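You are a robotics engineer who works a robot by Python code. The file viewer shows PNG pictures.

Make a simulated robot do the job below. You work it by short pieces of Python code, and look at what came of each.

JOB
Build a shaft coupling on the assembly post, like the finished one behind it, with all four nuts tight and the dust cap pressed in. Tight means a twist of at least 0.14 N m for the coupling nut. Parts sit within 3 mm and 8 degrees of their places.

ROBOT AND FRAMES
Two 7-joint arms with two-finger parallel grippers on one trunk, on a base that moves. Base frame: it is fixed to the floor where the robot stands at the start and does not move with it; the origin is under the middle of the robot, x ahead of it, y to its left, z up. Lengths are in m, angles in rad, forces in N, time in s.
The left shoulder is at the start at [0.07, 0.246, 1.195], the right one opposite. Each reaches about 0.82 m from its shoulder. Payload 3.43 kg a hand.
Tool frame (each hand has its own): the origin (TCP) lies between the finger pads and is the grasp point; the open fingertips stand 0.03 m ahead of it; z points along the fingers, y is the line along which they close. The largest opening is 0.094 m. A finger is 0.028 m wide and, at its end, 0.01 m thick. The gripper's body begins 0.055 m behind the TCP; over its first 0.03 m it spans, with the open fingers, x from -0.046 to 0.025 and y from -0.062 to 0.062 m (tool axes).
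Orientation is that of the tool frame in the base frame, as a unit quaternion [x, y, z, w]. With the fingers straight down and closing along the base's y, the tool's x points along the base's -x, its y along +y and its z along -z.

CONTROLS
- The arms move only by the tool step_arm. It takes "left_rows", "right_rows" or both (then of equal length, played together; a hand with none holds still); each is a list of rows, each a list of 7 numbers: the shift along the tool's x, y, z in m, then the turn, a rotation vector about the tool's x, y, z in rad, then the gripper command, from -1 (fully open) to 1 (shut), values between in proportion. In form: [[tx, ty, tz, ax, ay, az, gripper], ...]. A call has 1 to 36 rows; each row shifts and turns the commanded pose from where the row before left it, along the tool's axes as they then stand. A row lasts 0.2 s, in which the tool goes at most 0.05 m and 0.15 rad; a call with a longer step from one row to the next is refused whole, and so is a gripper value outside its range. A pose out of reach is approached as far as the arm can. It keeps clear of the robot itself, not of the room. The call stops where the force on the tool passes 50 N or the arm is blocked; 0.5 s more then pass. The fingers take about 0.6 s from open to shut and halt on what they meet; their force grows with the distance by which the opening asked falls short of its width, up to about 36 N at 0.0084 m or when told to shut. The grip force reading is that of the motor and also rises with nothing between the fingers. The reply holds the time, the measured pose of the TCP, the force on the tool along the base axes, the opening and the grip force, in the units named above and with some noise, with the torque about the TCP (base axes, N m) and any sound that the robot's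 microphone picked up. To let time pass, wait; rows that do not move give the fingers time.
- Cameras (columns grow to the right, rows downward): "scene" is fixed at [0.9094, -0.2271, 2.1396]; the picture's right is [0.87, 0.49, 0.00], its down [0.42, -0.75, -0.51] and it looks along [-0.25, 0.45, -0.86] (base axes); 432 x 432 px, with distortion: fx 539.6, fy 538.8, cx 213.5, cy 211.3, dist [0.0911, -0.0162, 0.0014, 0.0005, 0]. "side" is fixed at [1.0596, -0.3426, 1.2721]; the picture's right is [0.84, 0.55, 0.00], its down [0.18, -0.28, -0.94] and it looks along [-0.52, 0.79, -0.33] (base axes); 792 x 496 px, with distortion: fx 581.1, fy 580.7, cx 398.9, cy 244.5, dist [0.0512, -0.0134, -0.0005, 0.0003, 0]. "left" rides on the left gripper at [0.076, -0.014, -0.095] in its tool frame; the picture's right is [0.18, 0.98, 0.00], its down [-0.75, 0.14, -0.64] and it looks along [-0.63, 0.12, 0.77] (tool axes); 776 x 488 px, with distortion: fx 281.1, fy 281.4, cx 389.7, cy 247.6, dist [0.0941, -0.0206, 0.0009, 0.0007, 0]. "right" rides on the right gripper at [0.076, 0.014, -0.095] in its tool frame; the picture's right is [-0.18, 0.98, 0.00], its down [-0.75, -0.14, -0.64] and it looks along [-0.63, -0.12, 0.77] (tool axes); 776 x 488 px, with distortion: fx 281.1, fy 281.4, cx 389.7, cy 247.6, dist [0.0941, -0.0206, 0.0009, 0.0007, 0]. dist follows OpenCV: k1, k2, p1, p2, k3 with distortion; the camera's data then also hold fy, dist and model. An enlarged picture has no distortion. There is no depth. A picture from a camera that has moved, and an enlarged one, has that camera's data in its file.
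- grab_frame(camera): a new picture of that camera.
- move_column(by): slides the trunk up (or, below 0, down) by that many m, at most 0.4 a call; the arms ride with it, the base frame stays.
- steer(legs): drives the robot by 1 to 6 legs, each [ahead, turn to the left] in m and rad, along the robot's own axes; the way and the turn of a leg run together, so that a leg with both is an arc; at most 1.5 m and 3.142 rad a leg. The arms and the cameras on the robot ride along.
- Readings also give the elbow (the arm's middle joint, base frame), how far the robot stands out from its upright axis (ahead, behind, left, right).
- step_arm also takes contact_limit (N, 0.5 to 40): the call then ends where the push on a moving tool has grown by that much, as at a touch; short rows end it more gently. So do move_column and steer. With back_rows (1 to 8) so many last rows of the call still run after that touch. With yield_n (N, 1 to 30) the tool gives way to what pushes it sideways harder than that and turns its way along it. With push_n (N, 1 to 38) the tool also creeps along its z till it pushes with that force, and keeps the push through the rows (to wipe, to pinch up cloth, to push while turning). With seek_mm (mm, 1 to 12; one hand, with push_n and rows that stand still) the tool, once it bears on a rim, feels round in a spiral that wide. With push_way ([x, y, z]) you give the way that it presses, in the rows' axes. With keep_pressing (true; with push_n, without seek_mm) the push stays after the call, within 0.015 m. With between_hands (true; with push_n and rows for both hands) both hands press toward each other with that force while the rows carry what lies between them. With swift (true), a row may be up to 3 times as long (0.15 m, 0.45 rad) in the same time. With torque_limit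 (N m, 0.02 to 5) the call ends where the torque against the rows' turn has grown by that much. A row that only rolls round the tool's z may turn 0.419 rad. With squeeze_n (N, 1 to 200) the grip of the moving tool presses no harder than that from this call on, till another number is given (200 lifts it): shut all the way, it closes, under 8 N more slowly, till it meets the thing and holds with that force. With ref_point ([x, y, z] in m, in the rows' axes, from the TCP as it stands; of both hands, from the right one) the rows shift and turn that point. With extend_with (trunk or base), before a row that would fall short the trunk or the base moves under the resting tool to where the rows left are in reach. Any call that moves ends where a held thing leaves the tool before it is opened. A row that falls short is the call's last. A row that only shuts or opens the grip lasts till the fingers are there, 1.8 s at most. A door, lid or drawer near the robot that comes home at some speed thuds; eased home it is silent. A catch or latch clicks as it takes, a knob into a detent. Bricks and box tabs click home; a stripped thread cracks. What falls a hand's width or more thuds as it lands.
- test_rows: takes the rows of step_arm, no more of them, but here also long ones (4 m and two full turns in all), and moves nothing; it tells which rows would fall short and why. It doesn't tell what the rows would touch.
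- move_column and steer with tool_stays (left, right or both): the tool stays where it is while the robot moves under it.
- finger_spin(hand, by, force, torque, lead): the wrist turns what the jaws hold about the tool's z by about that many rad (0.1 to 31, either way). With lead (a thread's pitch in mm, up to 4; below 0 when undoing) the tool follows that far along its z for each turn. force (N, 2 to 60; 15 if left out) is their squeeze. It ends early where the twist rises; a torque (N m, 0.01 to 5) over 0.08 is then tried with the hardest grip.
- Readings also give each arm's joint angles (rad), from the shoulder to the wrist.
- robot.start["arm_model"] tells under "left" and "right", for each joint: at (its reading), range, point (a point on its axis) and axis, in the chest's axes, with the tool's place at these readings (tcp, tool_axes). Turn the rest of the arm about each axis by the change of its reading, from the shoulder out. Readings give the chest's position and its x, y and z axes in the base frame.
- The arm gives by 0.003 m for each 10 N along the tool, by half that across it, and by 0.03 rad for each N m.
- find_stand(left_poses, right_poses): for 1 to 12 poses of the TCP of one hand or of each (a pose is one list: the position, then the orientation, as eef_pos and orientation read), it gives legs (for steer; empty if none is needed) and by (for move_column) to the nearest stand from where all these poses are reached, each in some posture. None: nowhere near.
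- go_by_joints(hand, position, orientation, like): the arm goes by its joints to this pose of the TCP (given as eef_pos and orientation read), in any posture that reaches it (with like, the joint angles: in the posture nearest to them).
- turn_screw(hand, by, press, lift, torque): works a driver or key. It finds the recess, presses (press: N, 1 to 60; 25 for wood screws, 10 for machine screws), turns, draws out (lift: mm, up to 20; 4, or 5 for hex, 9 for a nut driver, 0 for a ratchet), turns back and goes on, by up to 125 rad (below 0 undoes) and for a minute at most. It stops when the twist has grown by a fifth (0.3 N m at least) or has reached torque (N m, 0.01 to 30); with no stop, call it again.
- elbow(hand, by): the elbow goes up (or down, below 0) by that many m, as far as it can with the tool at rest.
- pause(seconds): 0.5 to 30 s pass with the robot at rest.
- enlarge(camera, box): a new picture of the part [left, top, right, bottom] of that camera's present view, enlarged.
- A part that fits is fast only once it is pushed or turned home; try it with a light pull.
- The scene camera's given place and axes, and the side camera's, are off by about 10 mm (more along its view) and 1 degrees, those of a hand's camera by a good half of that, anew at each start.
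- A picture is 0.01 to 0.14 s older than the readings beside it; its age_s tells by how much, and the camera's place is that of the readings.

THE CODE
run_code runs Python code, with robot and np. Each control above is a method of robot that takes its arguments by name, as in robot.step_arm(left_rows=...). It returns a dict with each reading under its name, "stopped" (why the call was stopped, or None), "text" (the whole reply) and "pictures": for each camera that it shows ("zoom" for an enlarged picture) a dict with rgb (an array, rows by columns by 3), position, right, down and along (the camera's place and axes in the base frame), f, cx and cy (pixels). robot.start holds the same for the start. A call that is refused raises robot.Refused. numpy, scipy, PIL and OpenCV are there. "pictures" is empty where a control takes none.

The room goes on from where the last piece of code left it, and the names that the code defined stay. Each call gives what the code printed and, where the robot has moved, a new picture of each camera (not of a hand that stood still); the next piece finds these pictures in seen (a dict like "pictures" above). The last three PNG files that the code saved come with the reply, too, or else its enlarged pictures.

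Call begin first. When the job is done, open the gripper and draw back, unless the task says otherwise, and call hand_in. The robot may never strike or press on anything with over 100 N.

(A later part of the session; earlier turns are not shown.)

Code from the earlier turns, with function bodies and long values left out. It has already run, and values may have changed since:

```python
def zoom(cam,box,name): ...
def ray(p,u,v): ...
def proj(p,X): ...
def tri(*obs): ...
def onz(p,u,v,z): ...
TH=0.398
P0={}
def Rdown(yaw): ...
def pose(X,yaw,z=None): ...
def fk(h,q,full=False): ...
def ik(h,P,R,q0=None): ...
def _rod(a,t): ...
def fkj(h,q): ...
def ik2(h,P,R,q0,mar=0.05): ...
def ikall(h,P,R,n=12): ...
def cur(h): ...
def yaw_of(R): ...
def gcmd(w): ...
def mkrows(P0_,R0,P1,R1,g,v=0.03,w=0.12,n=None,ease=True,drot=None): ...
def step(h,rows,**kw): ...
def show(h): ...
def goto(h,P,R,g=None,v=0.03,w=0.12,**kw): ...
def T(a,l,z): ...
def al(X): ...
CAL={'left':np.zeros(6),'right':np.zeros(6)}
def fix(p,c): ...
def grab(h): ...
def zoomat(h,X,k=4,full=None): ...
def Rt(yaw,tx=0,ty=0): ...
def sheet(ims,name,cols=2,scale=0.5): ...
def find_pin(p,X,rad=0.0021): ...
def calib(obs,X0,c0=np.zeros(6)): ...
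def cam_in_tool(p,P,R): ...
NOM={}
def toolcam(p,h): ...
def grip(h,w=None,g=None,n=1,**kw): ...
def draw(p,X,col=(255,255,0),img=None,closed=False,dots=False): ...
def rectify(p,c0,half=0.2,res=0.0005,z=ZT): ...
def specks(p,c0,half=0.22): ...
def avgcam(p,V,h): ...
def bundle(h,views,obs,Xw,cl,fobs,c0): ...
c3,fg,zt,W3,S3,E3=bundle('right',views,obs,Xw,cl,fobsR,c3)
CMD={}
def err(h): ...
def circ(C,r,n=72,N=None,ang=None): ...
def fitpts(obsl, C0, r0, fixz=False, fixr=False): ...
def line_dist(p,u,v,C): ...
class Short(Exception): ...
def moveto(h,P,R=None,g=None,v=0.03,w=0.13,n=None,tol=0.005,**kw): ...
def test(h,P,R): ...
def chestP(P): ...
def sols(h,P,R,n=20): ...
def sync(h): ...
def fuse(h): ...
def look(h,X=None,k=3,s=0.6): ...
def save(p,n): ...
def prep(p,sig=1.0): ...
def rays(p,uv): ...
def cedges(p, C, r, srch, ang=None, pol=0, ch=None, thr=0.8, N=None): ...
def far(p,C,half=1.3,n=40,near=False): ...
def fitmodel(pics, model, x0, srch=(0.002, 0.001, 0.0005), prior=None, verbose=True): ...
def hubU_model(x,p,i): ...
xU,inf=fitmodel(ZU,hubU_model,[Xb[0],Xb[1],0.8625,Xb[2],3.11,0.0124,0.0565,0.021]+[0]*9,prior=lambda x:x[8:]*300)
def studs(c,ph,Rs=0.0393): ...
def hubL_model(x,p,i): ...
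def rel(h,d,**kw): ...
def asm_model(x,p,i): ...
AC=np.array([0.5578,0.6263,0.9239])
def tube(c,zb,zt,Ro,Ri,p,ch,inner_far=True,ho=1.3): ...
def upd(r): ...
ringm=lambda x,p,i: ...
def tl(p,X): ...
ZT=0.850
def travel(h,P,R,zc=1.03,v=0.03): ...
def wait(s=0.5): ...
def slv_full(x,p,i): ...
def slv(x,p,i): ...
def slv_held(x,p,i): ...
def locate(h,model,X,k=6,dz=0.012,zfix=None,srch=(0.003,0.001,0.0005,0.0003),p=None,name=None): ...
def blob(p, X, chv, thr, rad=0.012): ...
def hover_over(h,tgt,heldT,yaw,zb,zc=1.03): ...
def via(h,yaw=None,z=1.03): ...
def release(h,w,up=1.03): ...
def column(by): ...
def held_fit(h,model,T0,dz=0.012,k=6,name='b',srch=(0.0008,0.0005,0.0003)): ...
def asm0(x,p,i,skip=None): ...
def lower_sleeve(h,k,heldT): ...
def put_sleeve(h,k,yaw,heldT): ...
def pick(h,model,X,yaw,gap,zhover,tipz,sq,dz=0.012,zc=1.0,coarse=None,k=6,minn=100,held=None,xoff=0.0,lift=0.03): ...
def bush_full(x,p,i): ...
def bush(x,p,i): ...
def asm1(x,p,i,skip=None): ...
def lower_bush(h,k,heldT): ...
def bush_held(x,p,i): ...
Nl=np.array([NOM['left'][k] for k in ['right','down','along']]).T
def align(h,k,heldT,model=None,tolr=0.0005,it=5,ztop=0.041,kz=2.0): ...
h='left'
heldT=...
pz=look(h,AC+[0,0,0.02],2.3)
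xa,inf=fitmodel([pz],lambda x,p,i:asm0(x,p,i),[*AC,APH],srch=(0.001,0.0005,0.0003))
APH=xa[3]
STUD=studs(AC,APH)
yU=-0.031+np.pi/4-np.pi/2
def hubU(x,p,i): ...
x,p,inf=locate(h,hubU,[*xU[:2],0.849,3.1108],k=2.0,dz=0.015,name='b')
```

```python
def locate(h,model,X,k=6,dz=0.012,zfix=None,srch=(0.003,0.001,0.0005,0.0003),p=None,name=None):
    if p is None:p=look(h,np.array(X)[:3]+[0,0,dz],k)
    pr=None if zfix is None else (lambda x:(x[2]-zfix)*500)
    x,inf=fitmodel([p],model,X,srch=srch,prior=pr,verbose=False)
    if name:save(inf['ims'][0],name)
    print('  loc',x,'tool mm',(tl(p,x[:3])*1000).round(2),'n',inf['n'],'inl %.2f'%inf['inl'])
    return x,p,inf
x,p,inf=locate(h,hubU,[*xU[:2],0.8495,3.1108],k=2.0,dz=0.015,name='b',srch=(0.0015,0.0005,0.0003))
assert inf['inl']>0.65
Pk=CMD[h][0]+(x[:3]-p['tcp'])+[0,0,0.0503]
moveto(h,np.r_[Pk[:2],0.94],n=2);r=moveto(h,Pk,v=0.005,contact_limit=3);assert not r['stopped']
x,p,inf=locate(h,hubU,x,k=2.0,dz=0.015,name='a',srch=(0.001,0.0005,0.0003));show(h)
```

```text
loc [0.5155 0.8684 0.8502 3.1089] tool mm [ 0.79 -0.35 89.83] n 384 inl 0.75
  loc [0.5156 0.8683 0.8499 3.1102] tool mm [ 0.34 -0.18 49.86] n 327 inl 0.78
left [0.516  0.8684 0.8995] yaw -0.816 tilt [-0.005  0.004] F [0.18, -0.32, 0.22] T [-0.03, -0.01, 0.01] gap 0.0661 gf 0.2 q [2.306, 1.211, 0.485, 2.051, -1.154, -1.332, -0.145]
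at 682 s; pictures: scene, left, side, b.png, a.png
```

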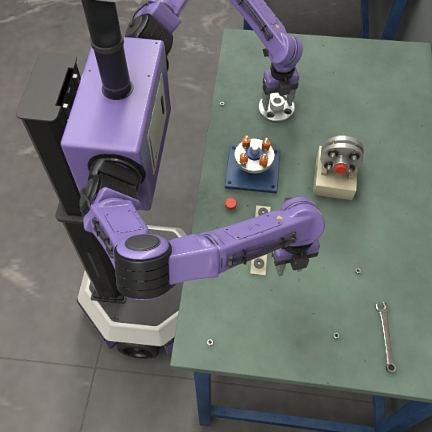

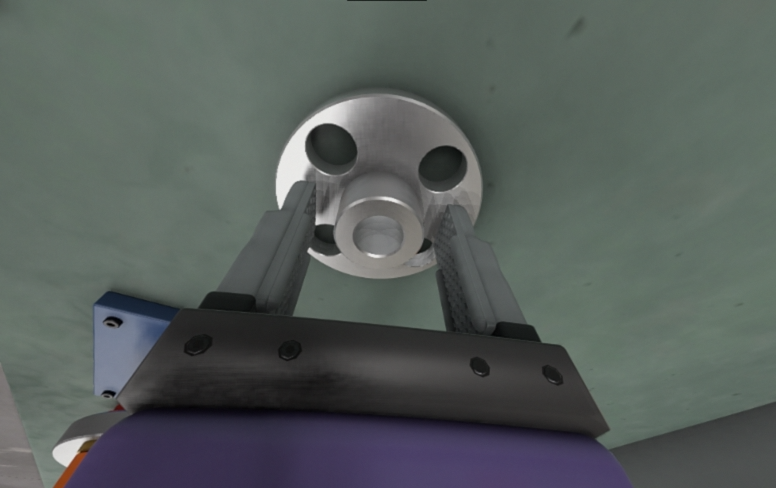

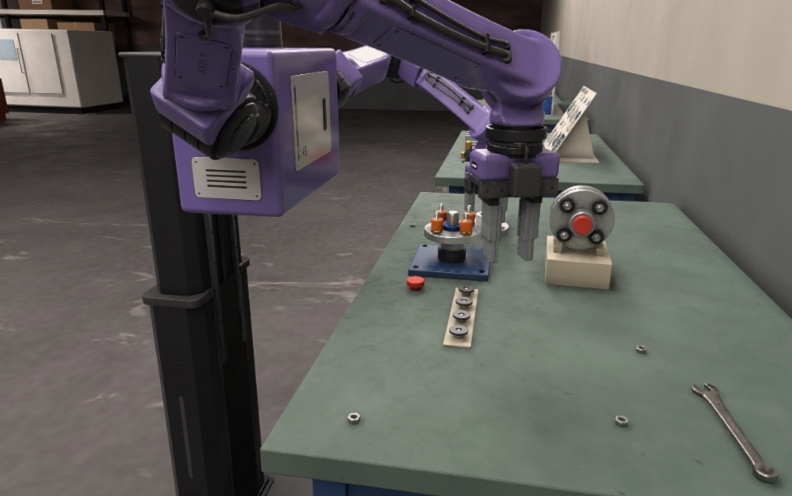

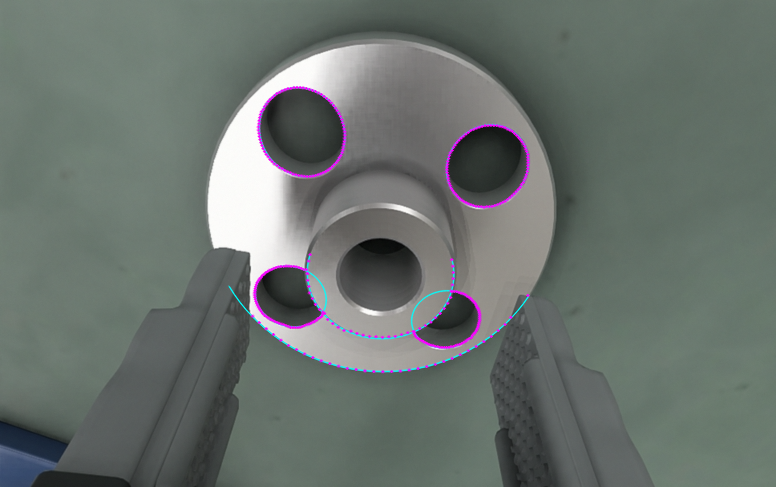

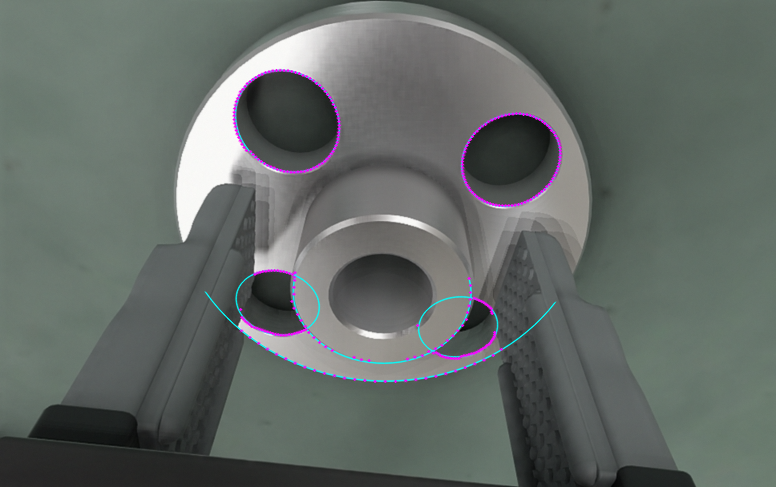

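```python
grip(h,g=1,squeeze_n=200);wait(0.5);show(h)
rel(h,[0,0,0.03],v=0.008)
x,p,inf=locate(h,hubU,x+[0,0,0.03,0],k=2.0,dz=0.015,name='a',srch=(0.0015,0.0005,0.0003));show(h)
heldT=tl(p,x[:3]);dph=(x[3]-yaw_of(p['Rtool']))%(np.pi/2);print(dph)
yP=APH-dph;print(yP)
moveto(h,np.r_[CMD[h][0][:2],1.05],v=0.02)
hover_over(h,AC,heldT,yP,0.9649+0.004,zc=1.05)
pz=look(h,AC+[0,0,0.05],1.8);err(h);show(h)
xh,inf=fitmodel([pz],hubU,[*(pz['tcp']+pz['Rtool'].apply(heldT)),APH],srch=(0.001,0.0005,0.0003));print(xh,AC,APH)
img=inf['ims'][0]
for s in STUD:
    draw(pz,circ(s+[0,0,0.041],0.0029),img=img,closed=True)
save(img,'b')
zoom('side',[410,175,500,255],'c.png')
```

```text
left [0.5161 0.8684 0.8994] yaw -0.816 tilt [-0.004  0.002] F [-0.38, 0.14, 0.75] T [-0.09, -0.01, -0.04] gap 0.0434 gf 35.8 q [2.304, 1.211, 0.487, 2.051, -1.154, -1.33, -0.145]
  loc [0.5149 0.8694 0.8799 3.1136] tool mm [ 0.47 -0.12 49.64] n 255 inl 0.63
left [0.5162 0.8688 0.929 ] yaw -0.816 tilt [-0.004  0.002] F [0.35, 0.25, -3.38] T [-0.03, 0.02, 0.02] gap 0.0434 gf 35.9 q [2.388, 1.251, 0.501, 2.075, -1.08, -1.449, -0.119]
0.7889421121888374
-1.2125215425432074
err mm [ 0.3 -0.2 -1.1] rot mrad [ 0. -2. -2.]
left [0.5585 0.6256 1.0172] yaw -1.215 tilt [0.003 0.   ] F [-0.01, 0.13, -3.27] T [-0.01, 0.0, 0.01] gap 0.0434 gf 36.4 q [2.361, 0.6, 0.925, 2.222, -0.738, -1.318, 0.058]
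fit {'n': 234, 'med': 0.07807972734055063, 'inl': 0.6495726495726496}
[ 0.5581  0.626   0.9689 -0.4238] [0.5578 0.6263 0.9239] -0.42357943035437
at 693 s; pictures: scene, left, side, a.png, b.png, c.png
```

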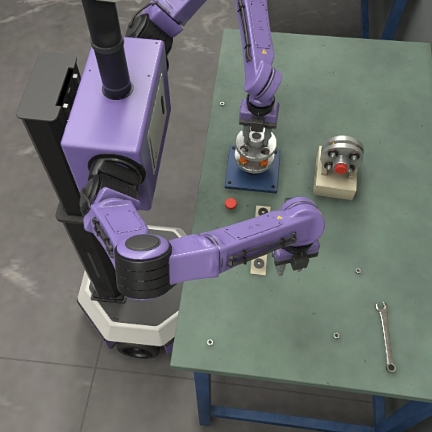

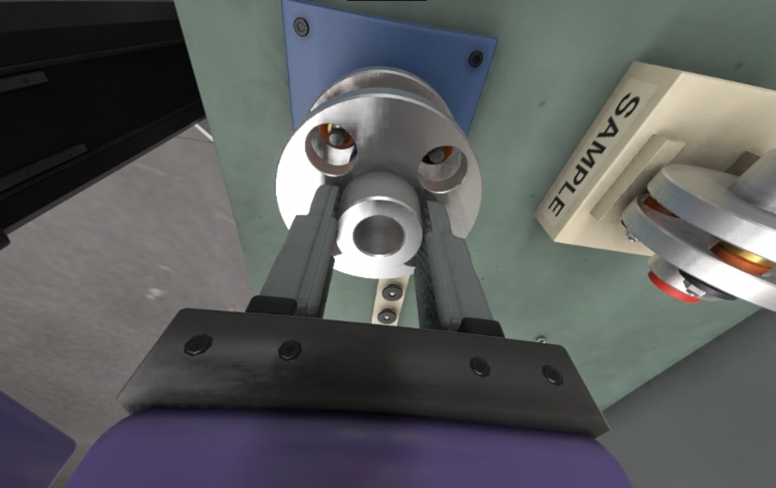

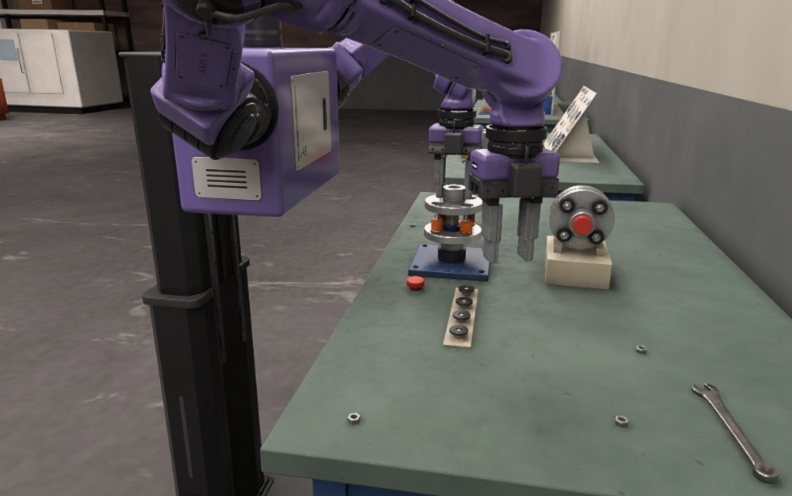

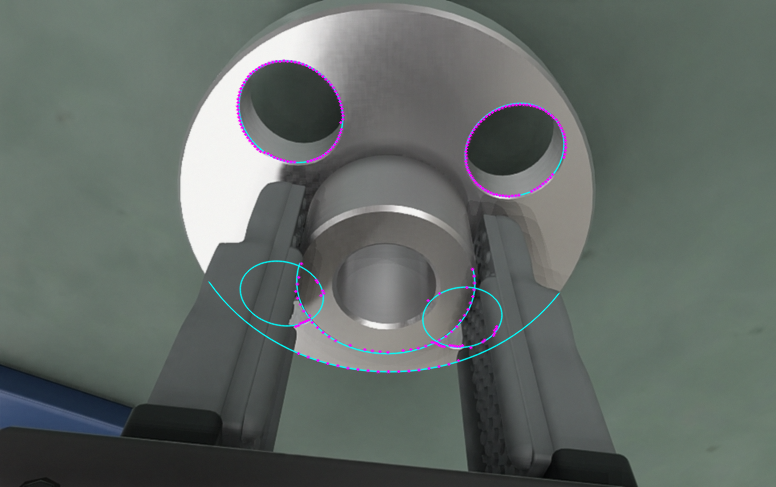

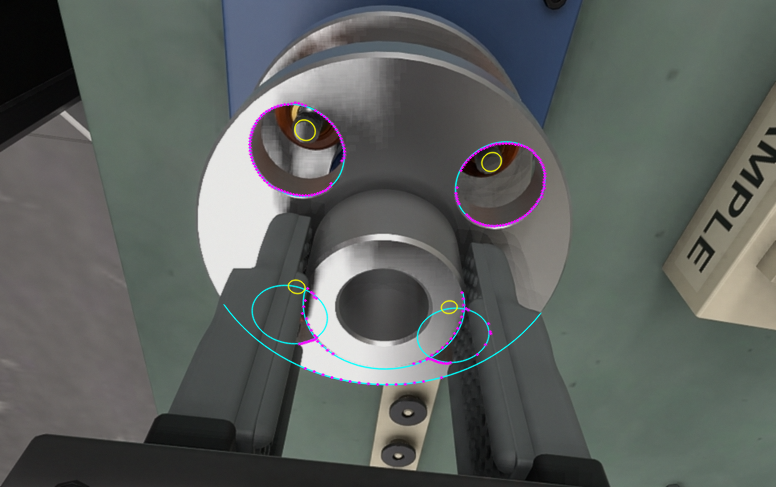

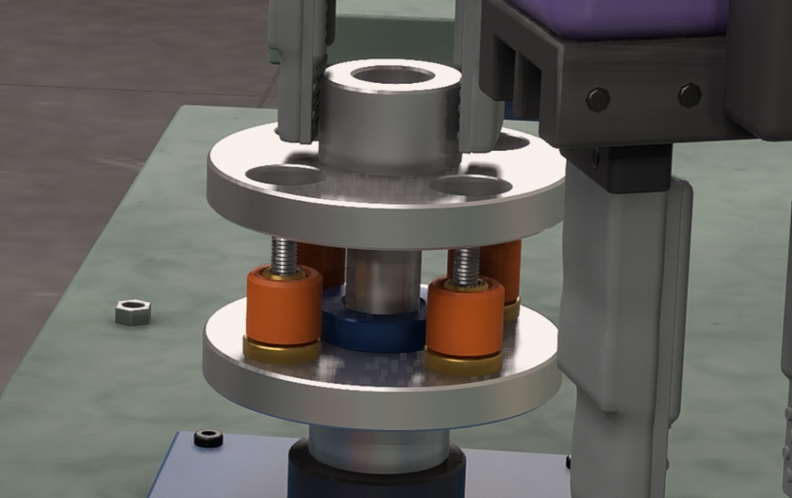

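```python
Pk=CMD[h][0].copy();zend=Pk[2]-0.035
for z,v in [(Pk[2]-0.016,0.003),(Pk[2]-0.025,0.0015),(zend+0.003,0.003),(zend-0.005,0.001)]:
    r=moveto(h,np.r_[Pk[:2],z],v=v,contact_limit=6);wait(0.5);show(h)
    if r['stopped']:break
print(zend)
zoom('side',[410,185,500,255],'c.png')
```

```text
left [0.5579 0.6245 1.0027] yaw -1.215 tilt [0. 0.] F [-0.95, -0.21, -3.74] T [-0.01, 0.08, 0.02] gap 0.0434 gf 35.3 q [2.332, 0.585, 0.904, 2.225, -0.789, -1.276, 0.061]
left [0.5581 0.6257 0.9929] yaw -1.215 tilt [0. 0.] F [-1.58, 0.47, -3.16] T [0.03, 0.07, 0.0] gap 0.0434 gf 35.8 q [2.314, 0.574, 0.892, 2.225, -0.82, -1.253, 0.065]
left [0.5585 0.6253 0.9857] yaw -1.215 tilt [0. 0.] F [-1.02, 0.06, -2.17] T [-0.02, 0.09, -0.02] gap 0.0434 gf 36.1 q [2.304, 0.569, 0.881, 2.227, -0.845, -1.234, 0.066]
STOP: stopped in row 6 (left hand): the force on the tool changed by as much as was asked; the commanded pose now lies on the row's line, as far along as the tool got
left [0.5585 0.6252 0.9857] yaw -1.215 tilt [0.003 0.   ] F [-0.46, 0.09, -2.91] T [0.01, 0.07, 0.0] gap 0.0434 gf 36.4 q [2.306, 0.569, 0.88, 2.229, -0.845, -1.232, 0.066]
0.9832727581545263
at 702 s; pictures: scene, left, side, c.png
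```

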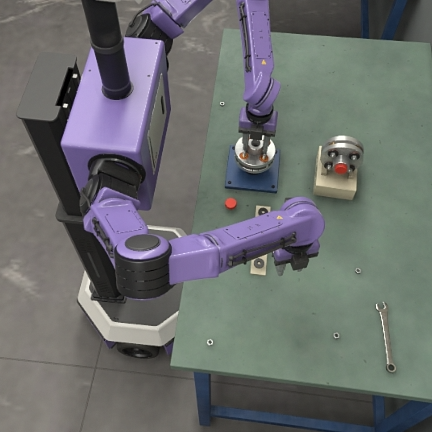

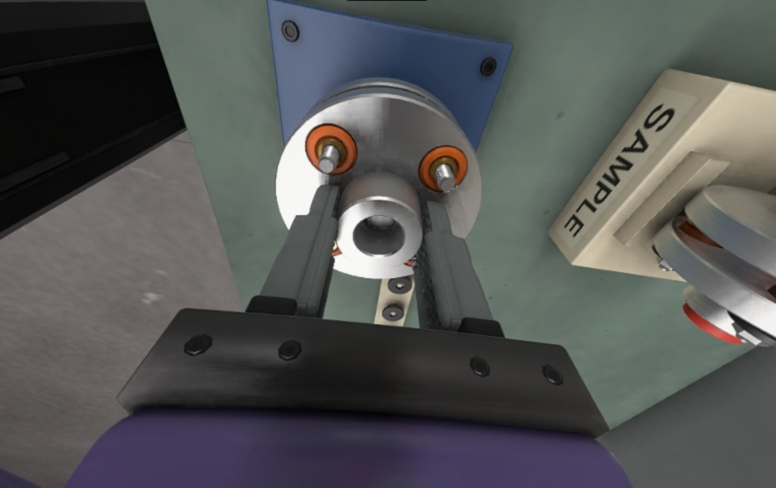

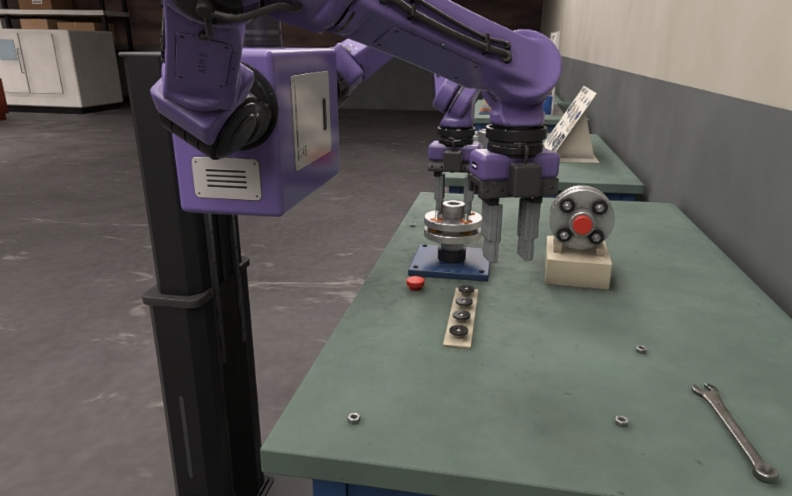

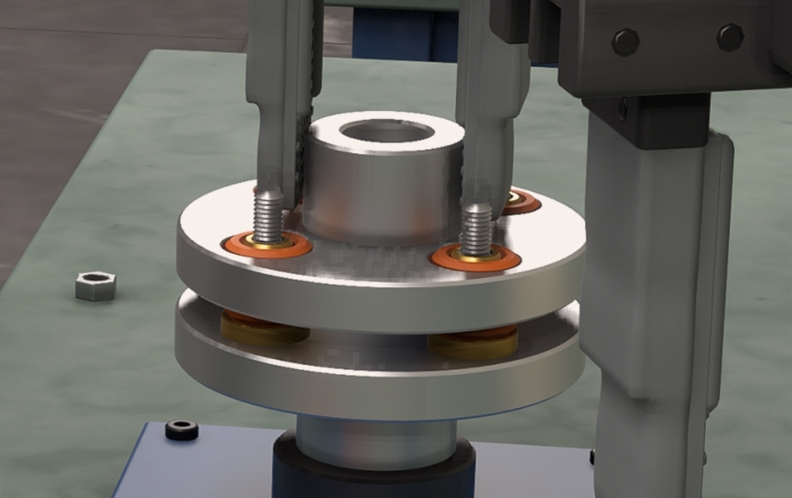

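```python
for i in range(2):
    rel(h,[0,0,-0.002],n=2,tol=0.01);wait(0.6);show(h)
rel(h,[0,0,0.003],n=2,tol=0.01)
grip(h,0.054);wait(0.5);sync(h)
moveto(h,np.r_[CMD[h][0][:2],1.04],v=0.012);grip(h,g=-1)
moveto(h,np.r_[AC[:2],1.025],-0.42)
pz=look(h,AC+[0,0,0.025],2.3)
xa,inf=fitmodel([pz],lambda x,p,i:asm0(x,p,i)[:4],[*AC,APH],srch=(0.001,0.0005,0.0003));print(xa)
xh,inf=fitmodel([pz],hubU,[*AC[:2],0.935,APH],srch=(0.001,0.0005,0.0003));print(xh,xh[2]-xa[2]);save(inf['ims'][0],'a')
zoom('side',[410,185,500,255],'c.png')
```

```text
left [0.5586 0.6251 0.9856] yaw -1.214 tilt [-0.002  0.004] F [-0.08, -0.16, 2.88] T [0.05, 0.1, 0.0] gap 0.0434 gf 36.0 q [2.304, 0.565, 0.88, 2.225, -0.843, -1.234, 0.066]
left [0.5586 0.6251 0.9856] yaw -1.214 tilt [-0.002  0.004] F [-0.67, 0.63, 6.74] T [0.1, 0.18, 0.0] gap 0.0434 gf 36.1 q [2.304, 0.565, 0.878, 2.224, -0.843, -1.234, 0.065]
fit {'n': 313, 'med': 0.06750477438851374, 'inl': 0.7571884984025559}
[ 0.5583  0.6256  0.9231 -0.423 ]
fit {'n': 385, 'med': 0.17649822035444884, 'inl': 0.5324675324675324}
[ 0.558   0.6258  0.9361 -0.4287] 0.012987433299540663
at 712 s; pictures: scene, left, side, a.png, c.png
```

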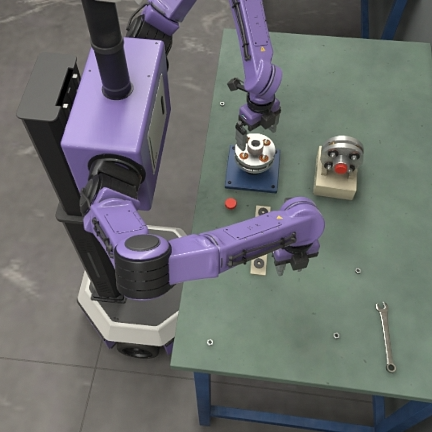

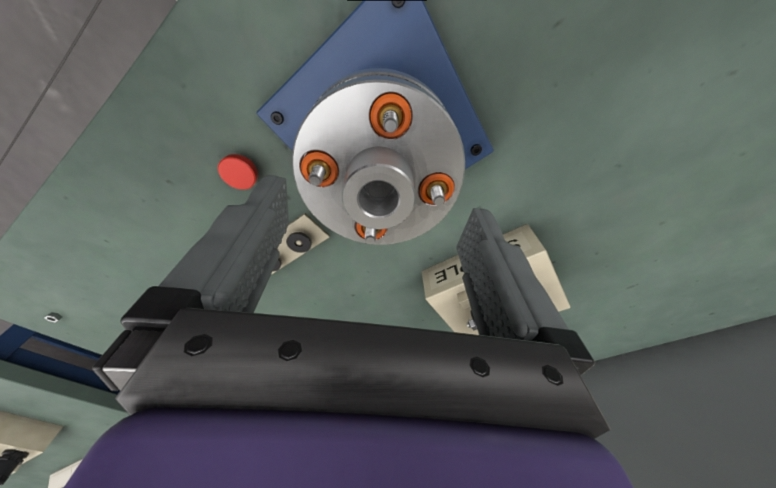

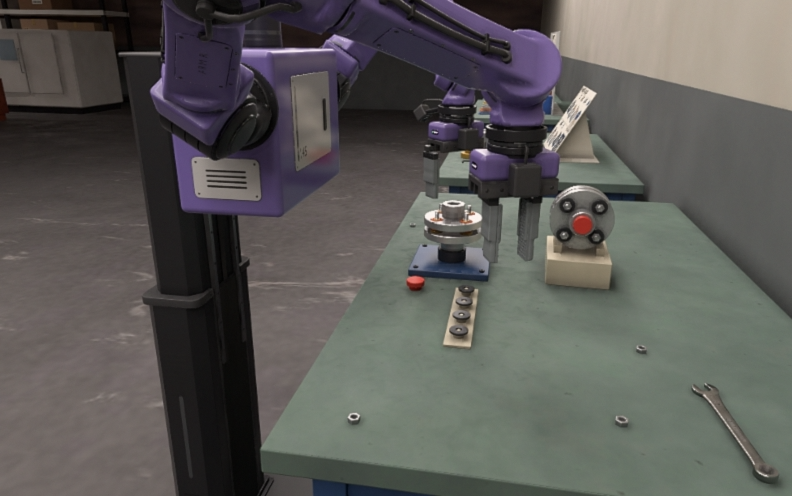

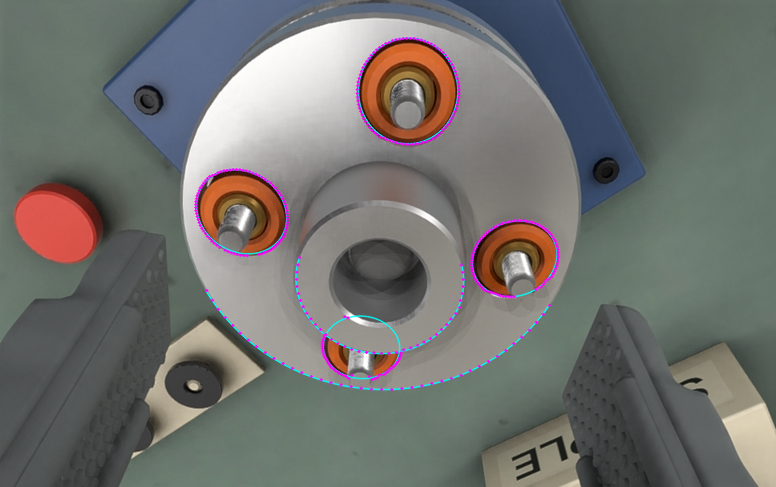

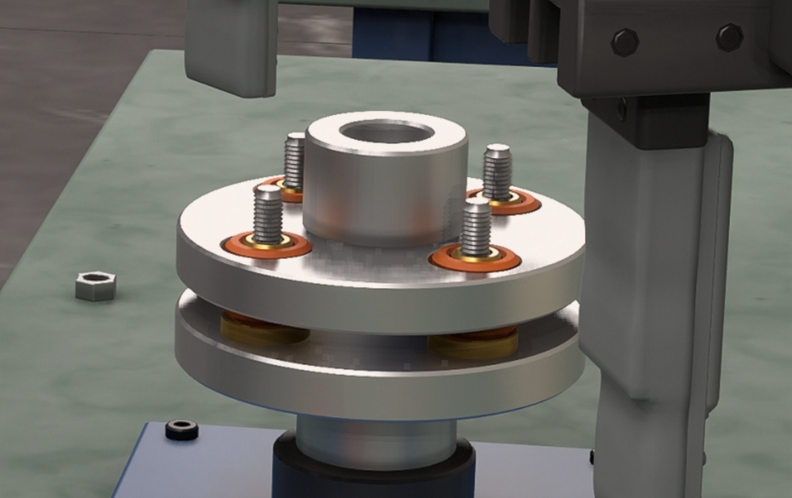

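```python
moveto('left',np.r_[AC[:2],1.05]);moveto('left',T(0.755,0.55,1.05),TH-1.57)
moveto('left',T(0.755,0.55,0.93),Rt(TH-1.57,0,-0.8))
pL=look('left',AC+[0,0,0.01],4.5);save(np.ascontiguousarray(pL['rgb'][::-1,::-1]),'c')
moveto('left',T(0.755,0.56,0.985),Rt(TH-1.57,0,-0.65))
h='right';grip(h,0.052)
W=[w+[0,0,0.0007] for w in W3]
travel(h,np.r_[W[0][:2],0.915],-2.7,zc=1.0)
ZW=[look(h,W[0],6)];moveto(h,np.r_[W[0][:2],0.915],TH-np.pi/2);ZW.append(look(h,W[0],6))
save(ZW[0],'a');save(ZW[1],'b')
```

```text
at 731 s; pictures: scene, right, left, side, c.png, a.png, b.png
```

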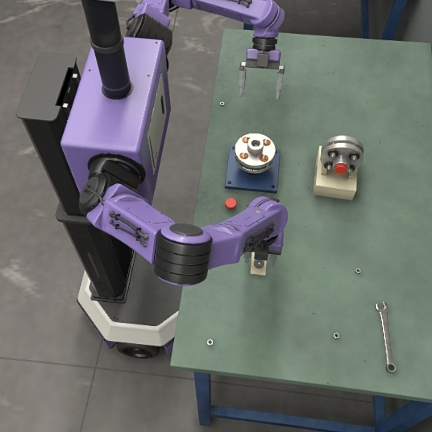

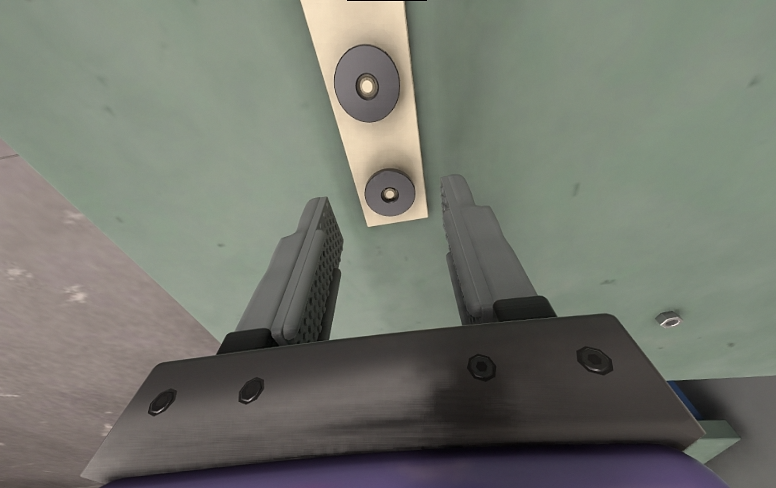

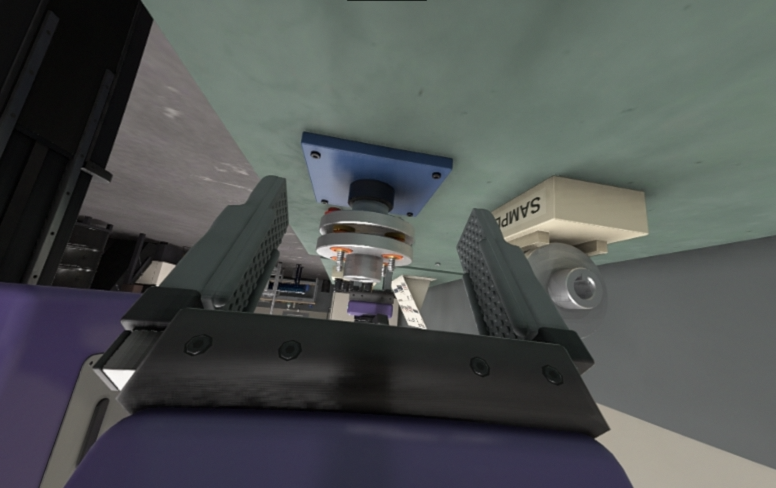

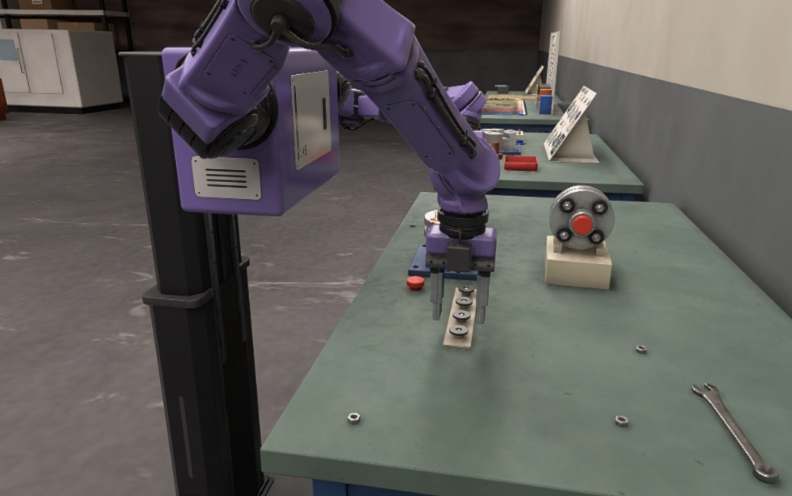

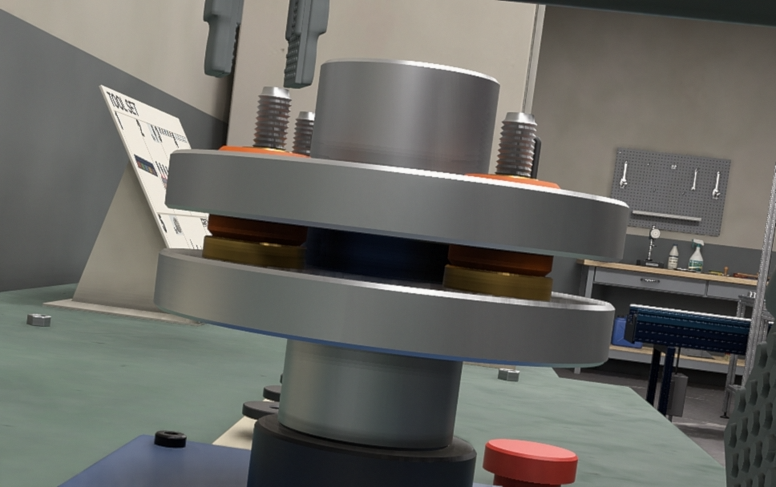

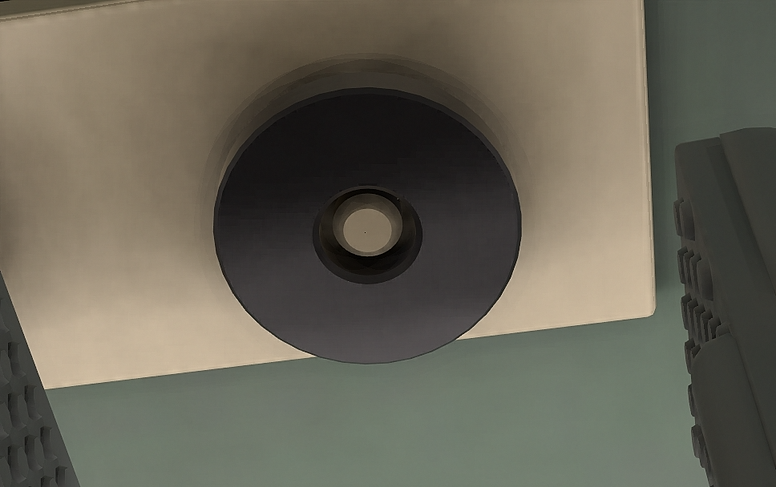

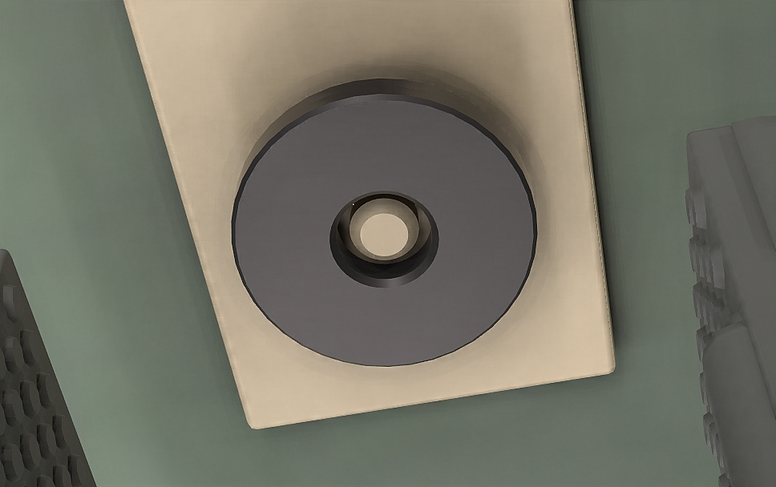

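```python
def wash_full(x,p,i):
    c=np.r_[x[:2],0]+(x[6+3*i:9+3*i] if len(x)>6 else 0);zb,ht,Ro,Ri=x[2:6]
    b=c+[0,0,zb];t=b+[0,0,ht]
    return [dict(C=t-[0,0,0.0003],r=Ro,ang=far(p,t,1.5,50),pol=1),dict(C=t,r=Ri,pol=1,thr=0.3),dict(C=b+[0,0,0.0003],r=Ro,ang=far(p,b,1.1,30,near=True),pol=1,thr=0.3)]
def wash_pin(x,p,i):
    c=np.r_[x[:2],0]+x[6+3*i:9+3*i]
    return wash_full(x,p,i)
Xpin,e=tri((ZW[0],367,232),(ZW[1],384,235));print(Xpin,e)
x,inf=fitmodel(ZW,wash_full,[*Xpin[:2],0.8625,0.0035,0.0145,0.0052]+[0]*6,srch=(0.001,0.0005,0.0003),prior=lambda x:np.r_[x[6:]*300,(x[2]+x[3]-0.866)*300]);print(x*1000)
save(inf['ims'][0],'a');save(inf['ims'][1],'b');xW=x
zoom('side',[440,300,485,345],'c.png')
```

```text
[0.7121 0.3589 0.8654] [0.0003 0.0003]
fit {'n': 328, 'med': 0.01629644469242162, 'inl': 0.8716417910447761}
[712.1098 358.9338 861.9049   4.1112  13.9763   4.9963   0.1416   0.1817  -0.1582  -0.1416  -0.3909   0.2507]
at 731 s; pictures: a.png, b.png, c.png
```

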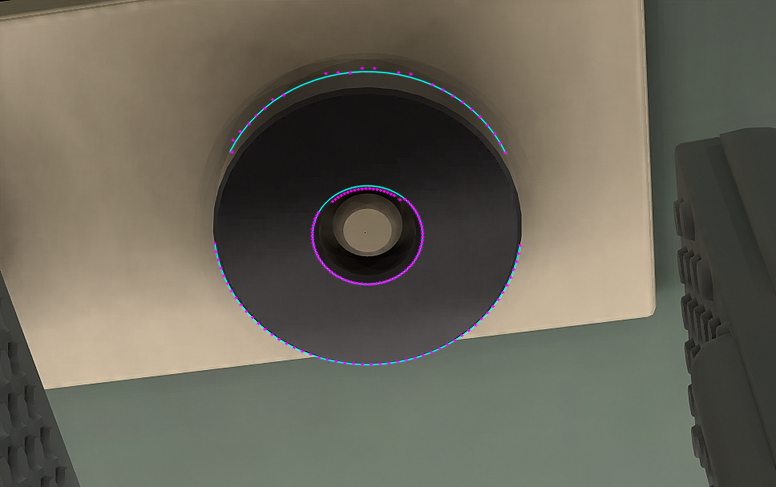

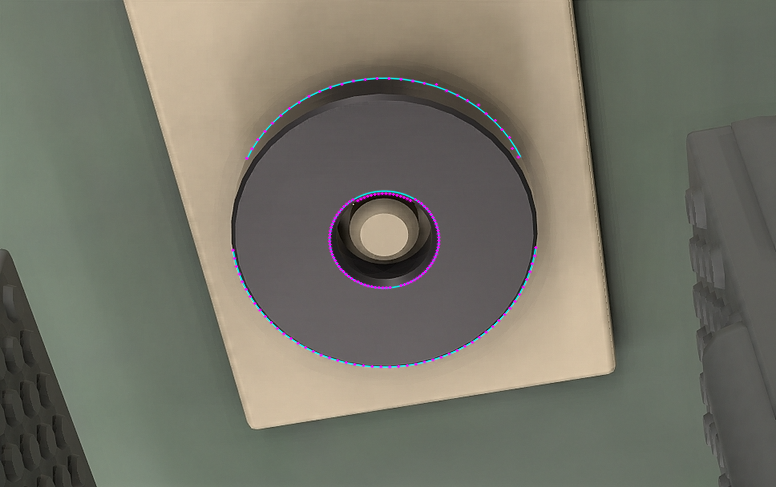

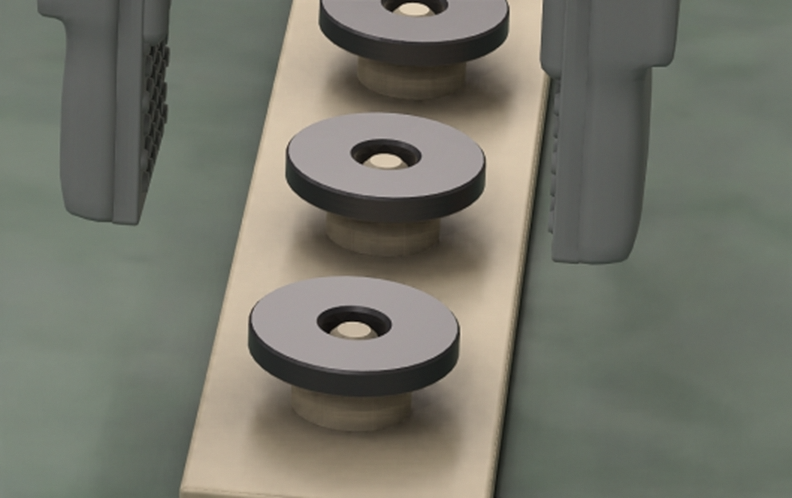

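```python
via(h,-1.2);grip(h,g=-1)
ZA=[]
for y in [-1.99,-0.42,1.0]:
    travel(h,np.r_[AC[:2],1.025],y,zc=1.03);ZA.append(look(h,AC+[0,0,0.03],2.3))
def asm2_full(x,p,i,skip=None):
    c=np.array(x[:3]);S=studs(c,x[3]);dx,dy,hf,hb,rb,ri=x[4:10];u=c+[dx,dy,0]
    ms=[dict(C=s+[0,0,0.041],r=0.0029) for k,s in enumerate(S) if k!=skip]
    ms.append(dict(C=u+[0,0,hf],r=0.0563,ang=far(p,c,1.2,60)))
    ms.append(dict(C=u+[0,0,hb],r=rb,ang=far(p,c,1.7,50)))
    ms.append(dict(C=u+[0,0,hb],r=ri,ang=far(p,c,1.3,30,near=True),pol=1))
    return ms
for p in ZA:
    x,inf=fitmodel([p],asm2_full,[*AC,APH,0,0,0.0245,0.051,0.0218,0.0125],srch=(0.001,0.0005,0.0003));print(x[:4],x[4:]*1000)
    save(inf['ims'][0],'abc'[[id(q) for q in ZA].index(id(p))])
```

```text
fit {'n': 464, 'med': 0.05421394053046189, 'inl': 0.8512931034482759}
[ 0.5574  0.6264  0.9232 -0.4233] [-0.6393 -0.8286 22.5285 48.6138 22.335  13.0341]
fit {'n': 468, 'med': 0.06954162114239945, 'inl': 0.8418803418803419}
[ 0.5579  0.6255  0.9234 -0.4226] [ 0.9285 -0.6147 22.3404 48.7449 21.5194 12.5411]
fit {'n': 434, 'med': 0.06822095020571675, 'inl': 0.8410138248847926}
[ 0.5582  0.6258  0.9233 -0.4233] [ 0.3538  0.7721 22.8395 48.837  22.0918 12.7453]
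at 750 s; pictures: scene, right, side, a.png, b.png, c.png
```

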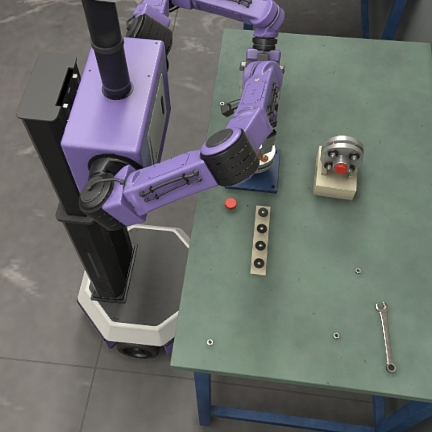

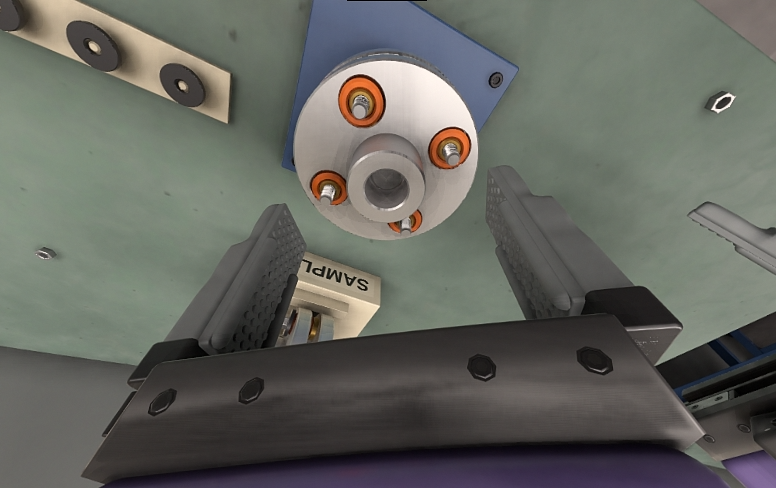

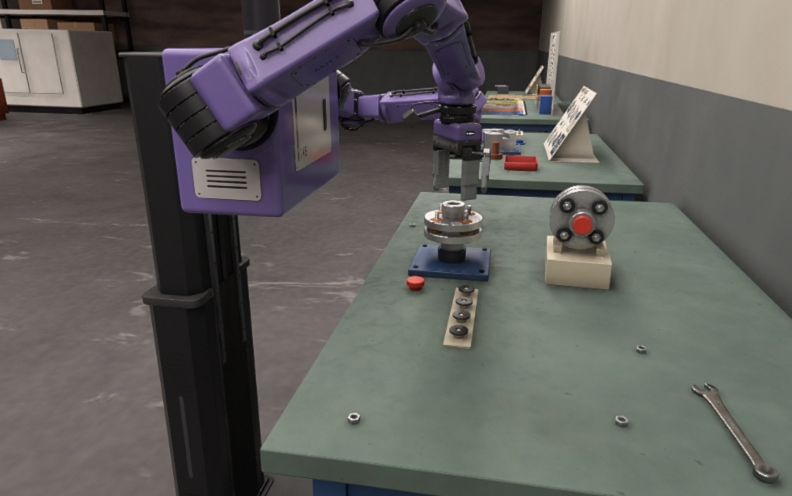

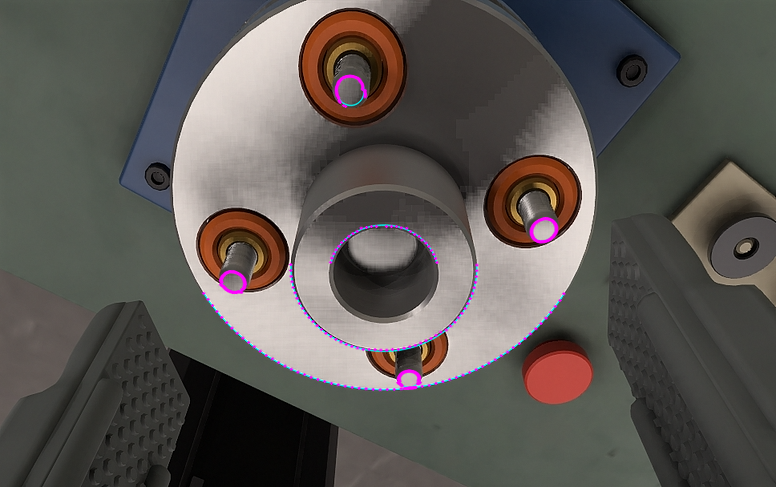

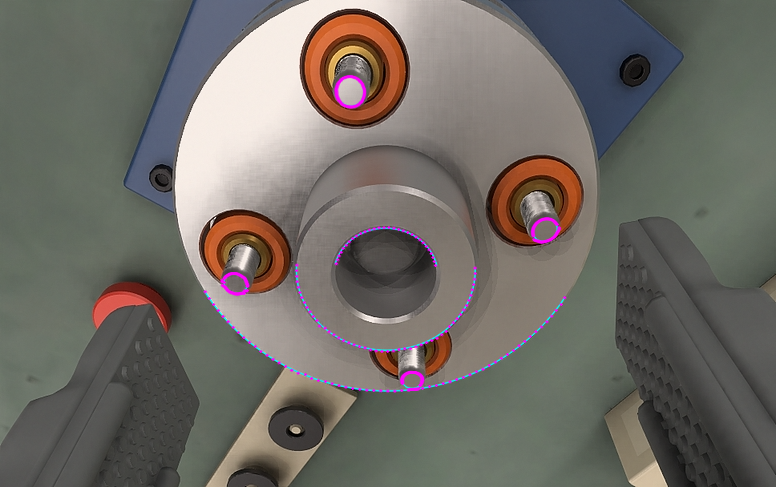

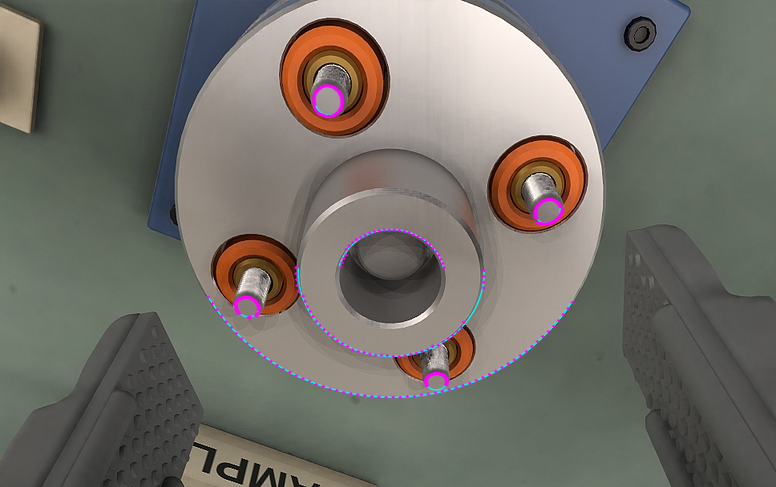

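```python
def m3(x,p,i): return asm2_full(np.r_[x[6+4*i:10+4*i],x[:6]],p,i)
x,inf=fitmodel(ZA,m3,[0,0,0.0242,0.0503,0.022,0.0128]+[*AC,APH]*3,srch=(0.0008,0.0005,0.0003));print(x[:6]*1000,x[6:].reshape(3,4))
HUP=x[:6].copy();APH=x[6:].reshape(3,4)[:,3].mean();AC=np.array([0.5579,0.6260,0.9235]);STUD=studs(AC,APH)
def asm2(x,p,i,skip=None): return asm2_full(np.r_[x[:4],HUP],p,i,skip)
def wash(x,p,i):
    t=np.array(x[:3])+[0,0,0.004]
    return [dict(C=t-[0,0,0.0003],r=0.01393,ang=far(p,t,1.5,50),pol=1),dict(C=t,r=0.005,ang=far(p,t,1.9,50),pol=1,thr=0.3)]
def wash_held(x,p,i):
    t=np.array(x[:3])+[0,0,0.004]
    return [dict(C=t-[0,0,0.0003],r=0.01393,ang=far(p,t,0.8,40),pol=1),dict(C=np.array(x[:3])+[0,0,0.0003],r=0.01393,ang=far(p,t,0.8,40,near=True),pol=1,thr=0.3)]
moveto(h,np.r_[AC[:2],1.035],0.0);via(h,-1.178)
heldT=pick(h,wash,[*W[3][:2],0.8625],-1.178,0.046,0.915,-0.002,10,dz=0.004,zc=1.0,minn=70,held=wash_held,lift=0.04)
```

```text
fit {'n': 1343, 'med': 0.0734781415276933, 'inl': 0.8190618019359642}
[-0.0499  0.0602 23.7732 50.0392 22.1518 12.6076] [[ 0.5574  0.6264  0.9232 -0.4232]
 [ 0.5579  0.6255  0.9233 -0.4225]
 [ 0.5582  0.6258  0.9233 -0.4234]]
  loc [0.6514 0.5034 0.8624] tool mm [-0.36 -0.98 52.86] n 100 inl 1.00
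  loc [0.6517 0.5034 0.863 ] tool mm [-0.54  0.14 27.69] n 100 inl 0.99
right [0.651  0.5031 0.8902] yaw -1.177 tilt [-0.001 -0.002] F [-0.22, 0.35, -0.08] T [0.01, 0.01, 0.0] gap 0.0271 gf 8.7 q [2.08, 0.232, 0.792, 1.946, 1.649, 0.977, -0.445]
  held [-0.17 -0.13 28.56] n 79 inl 0.99
right [0.6525 0.5033 0.9325] yaw -1.177 tilt [0. 0.] F [-0.52, 0.05, -0.24] T [-0.01, 0.0, 0.01] gap 0.0271 gf 8.7 q [2.161, 0.279, 0.841, 1.976, 1.698, 1.063, -0.515]
at 772 s; pictures: scene, right, side, a.png, b.png
```

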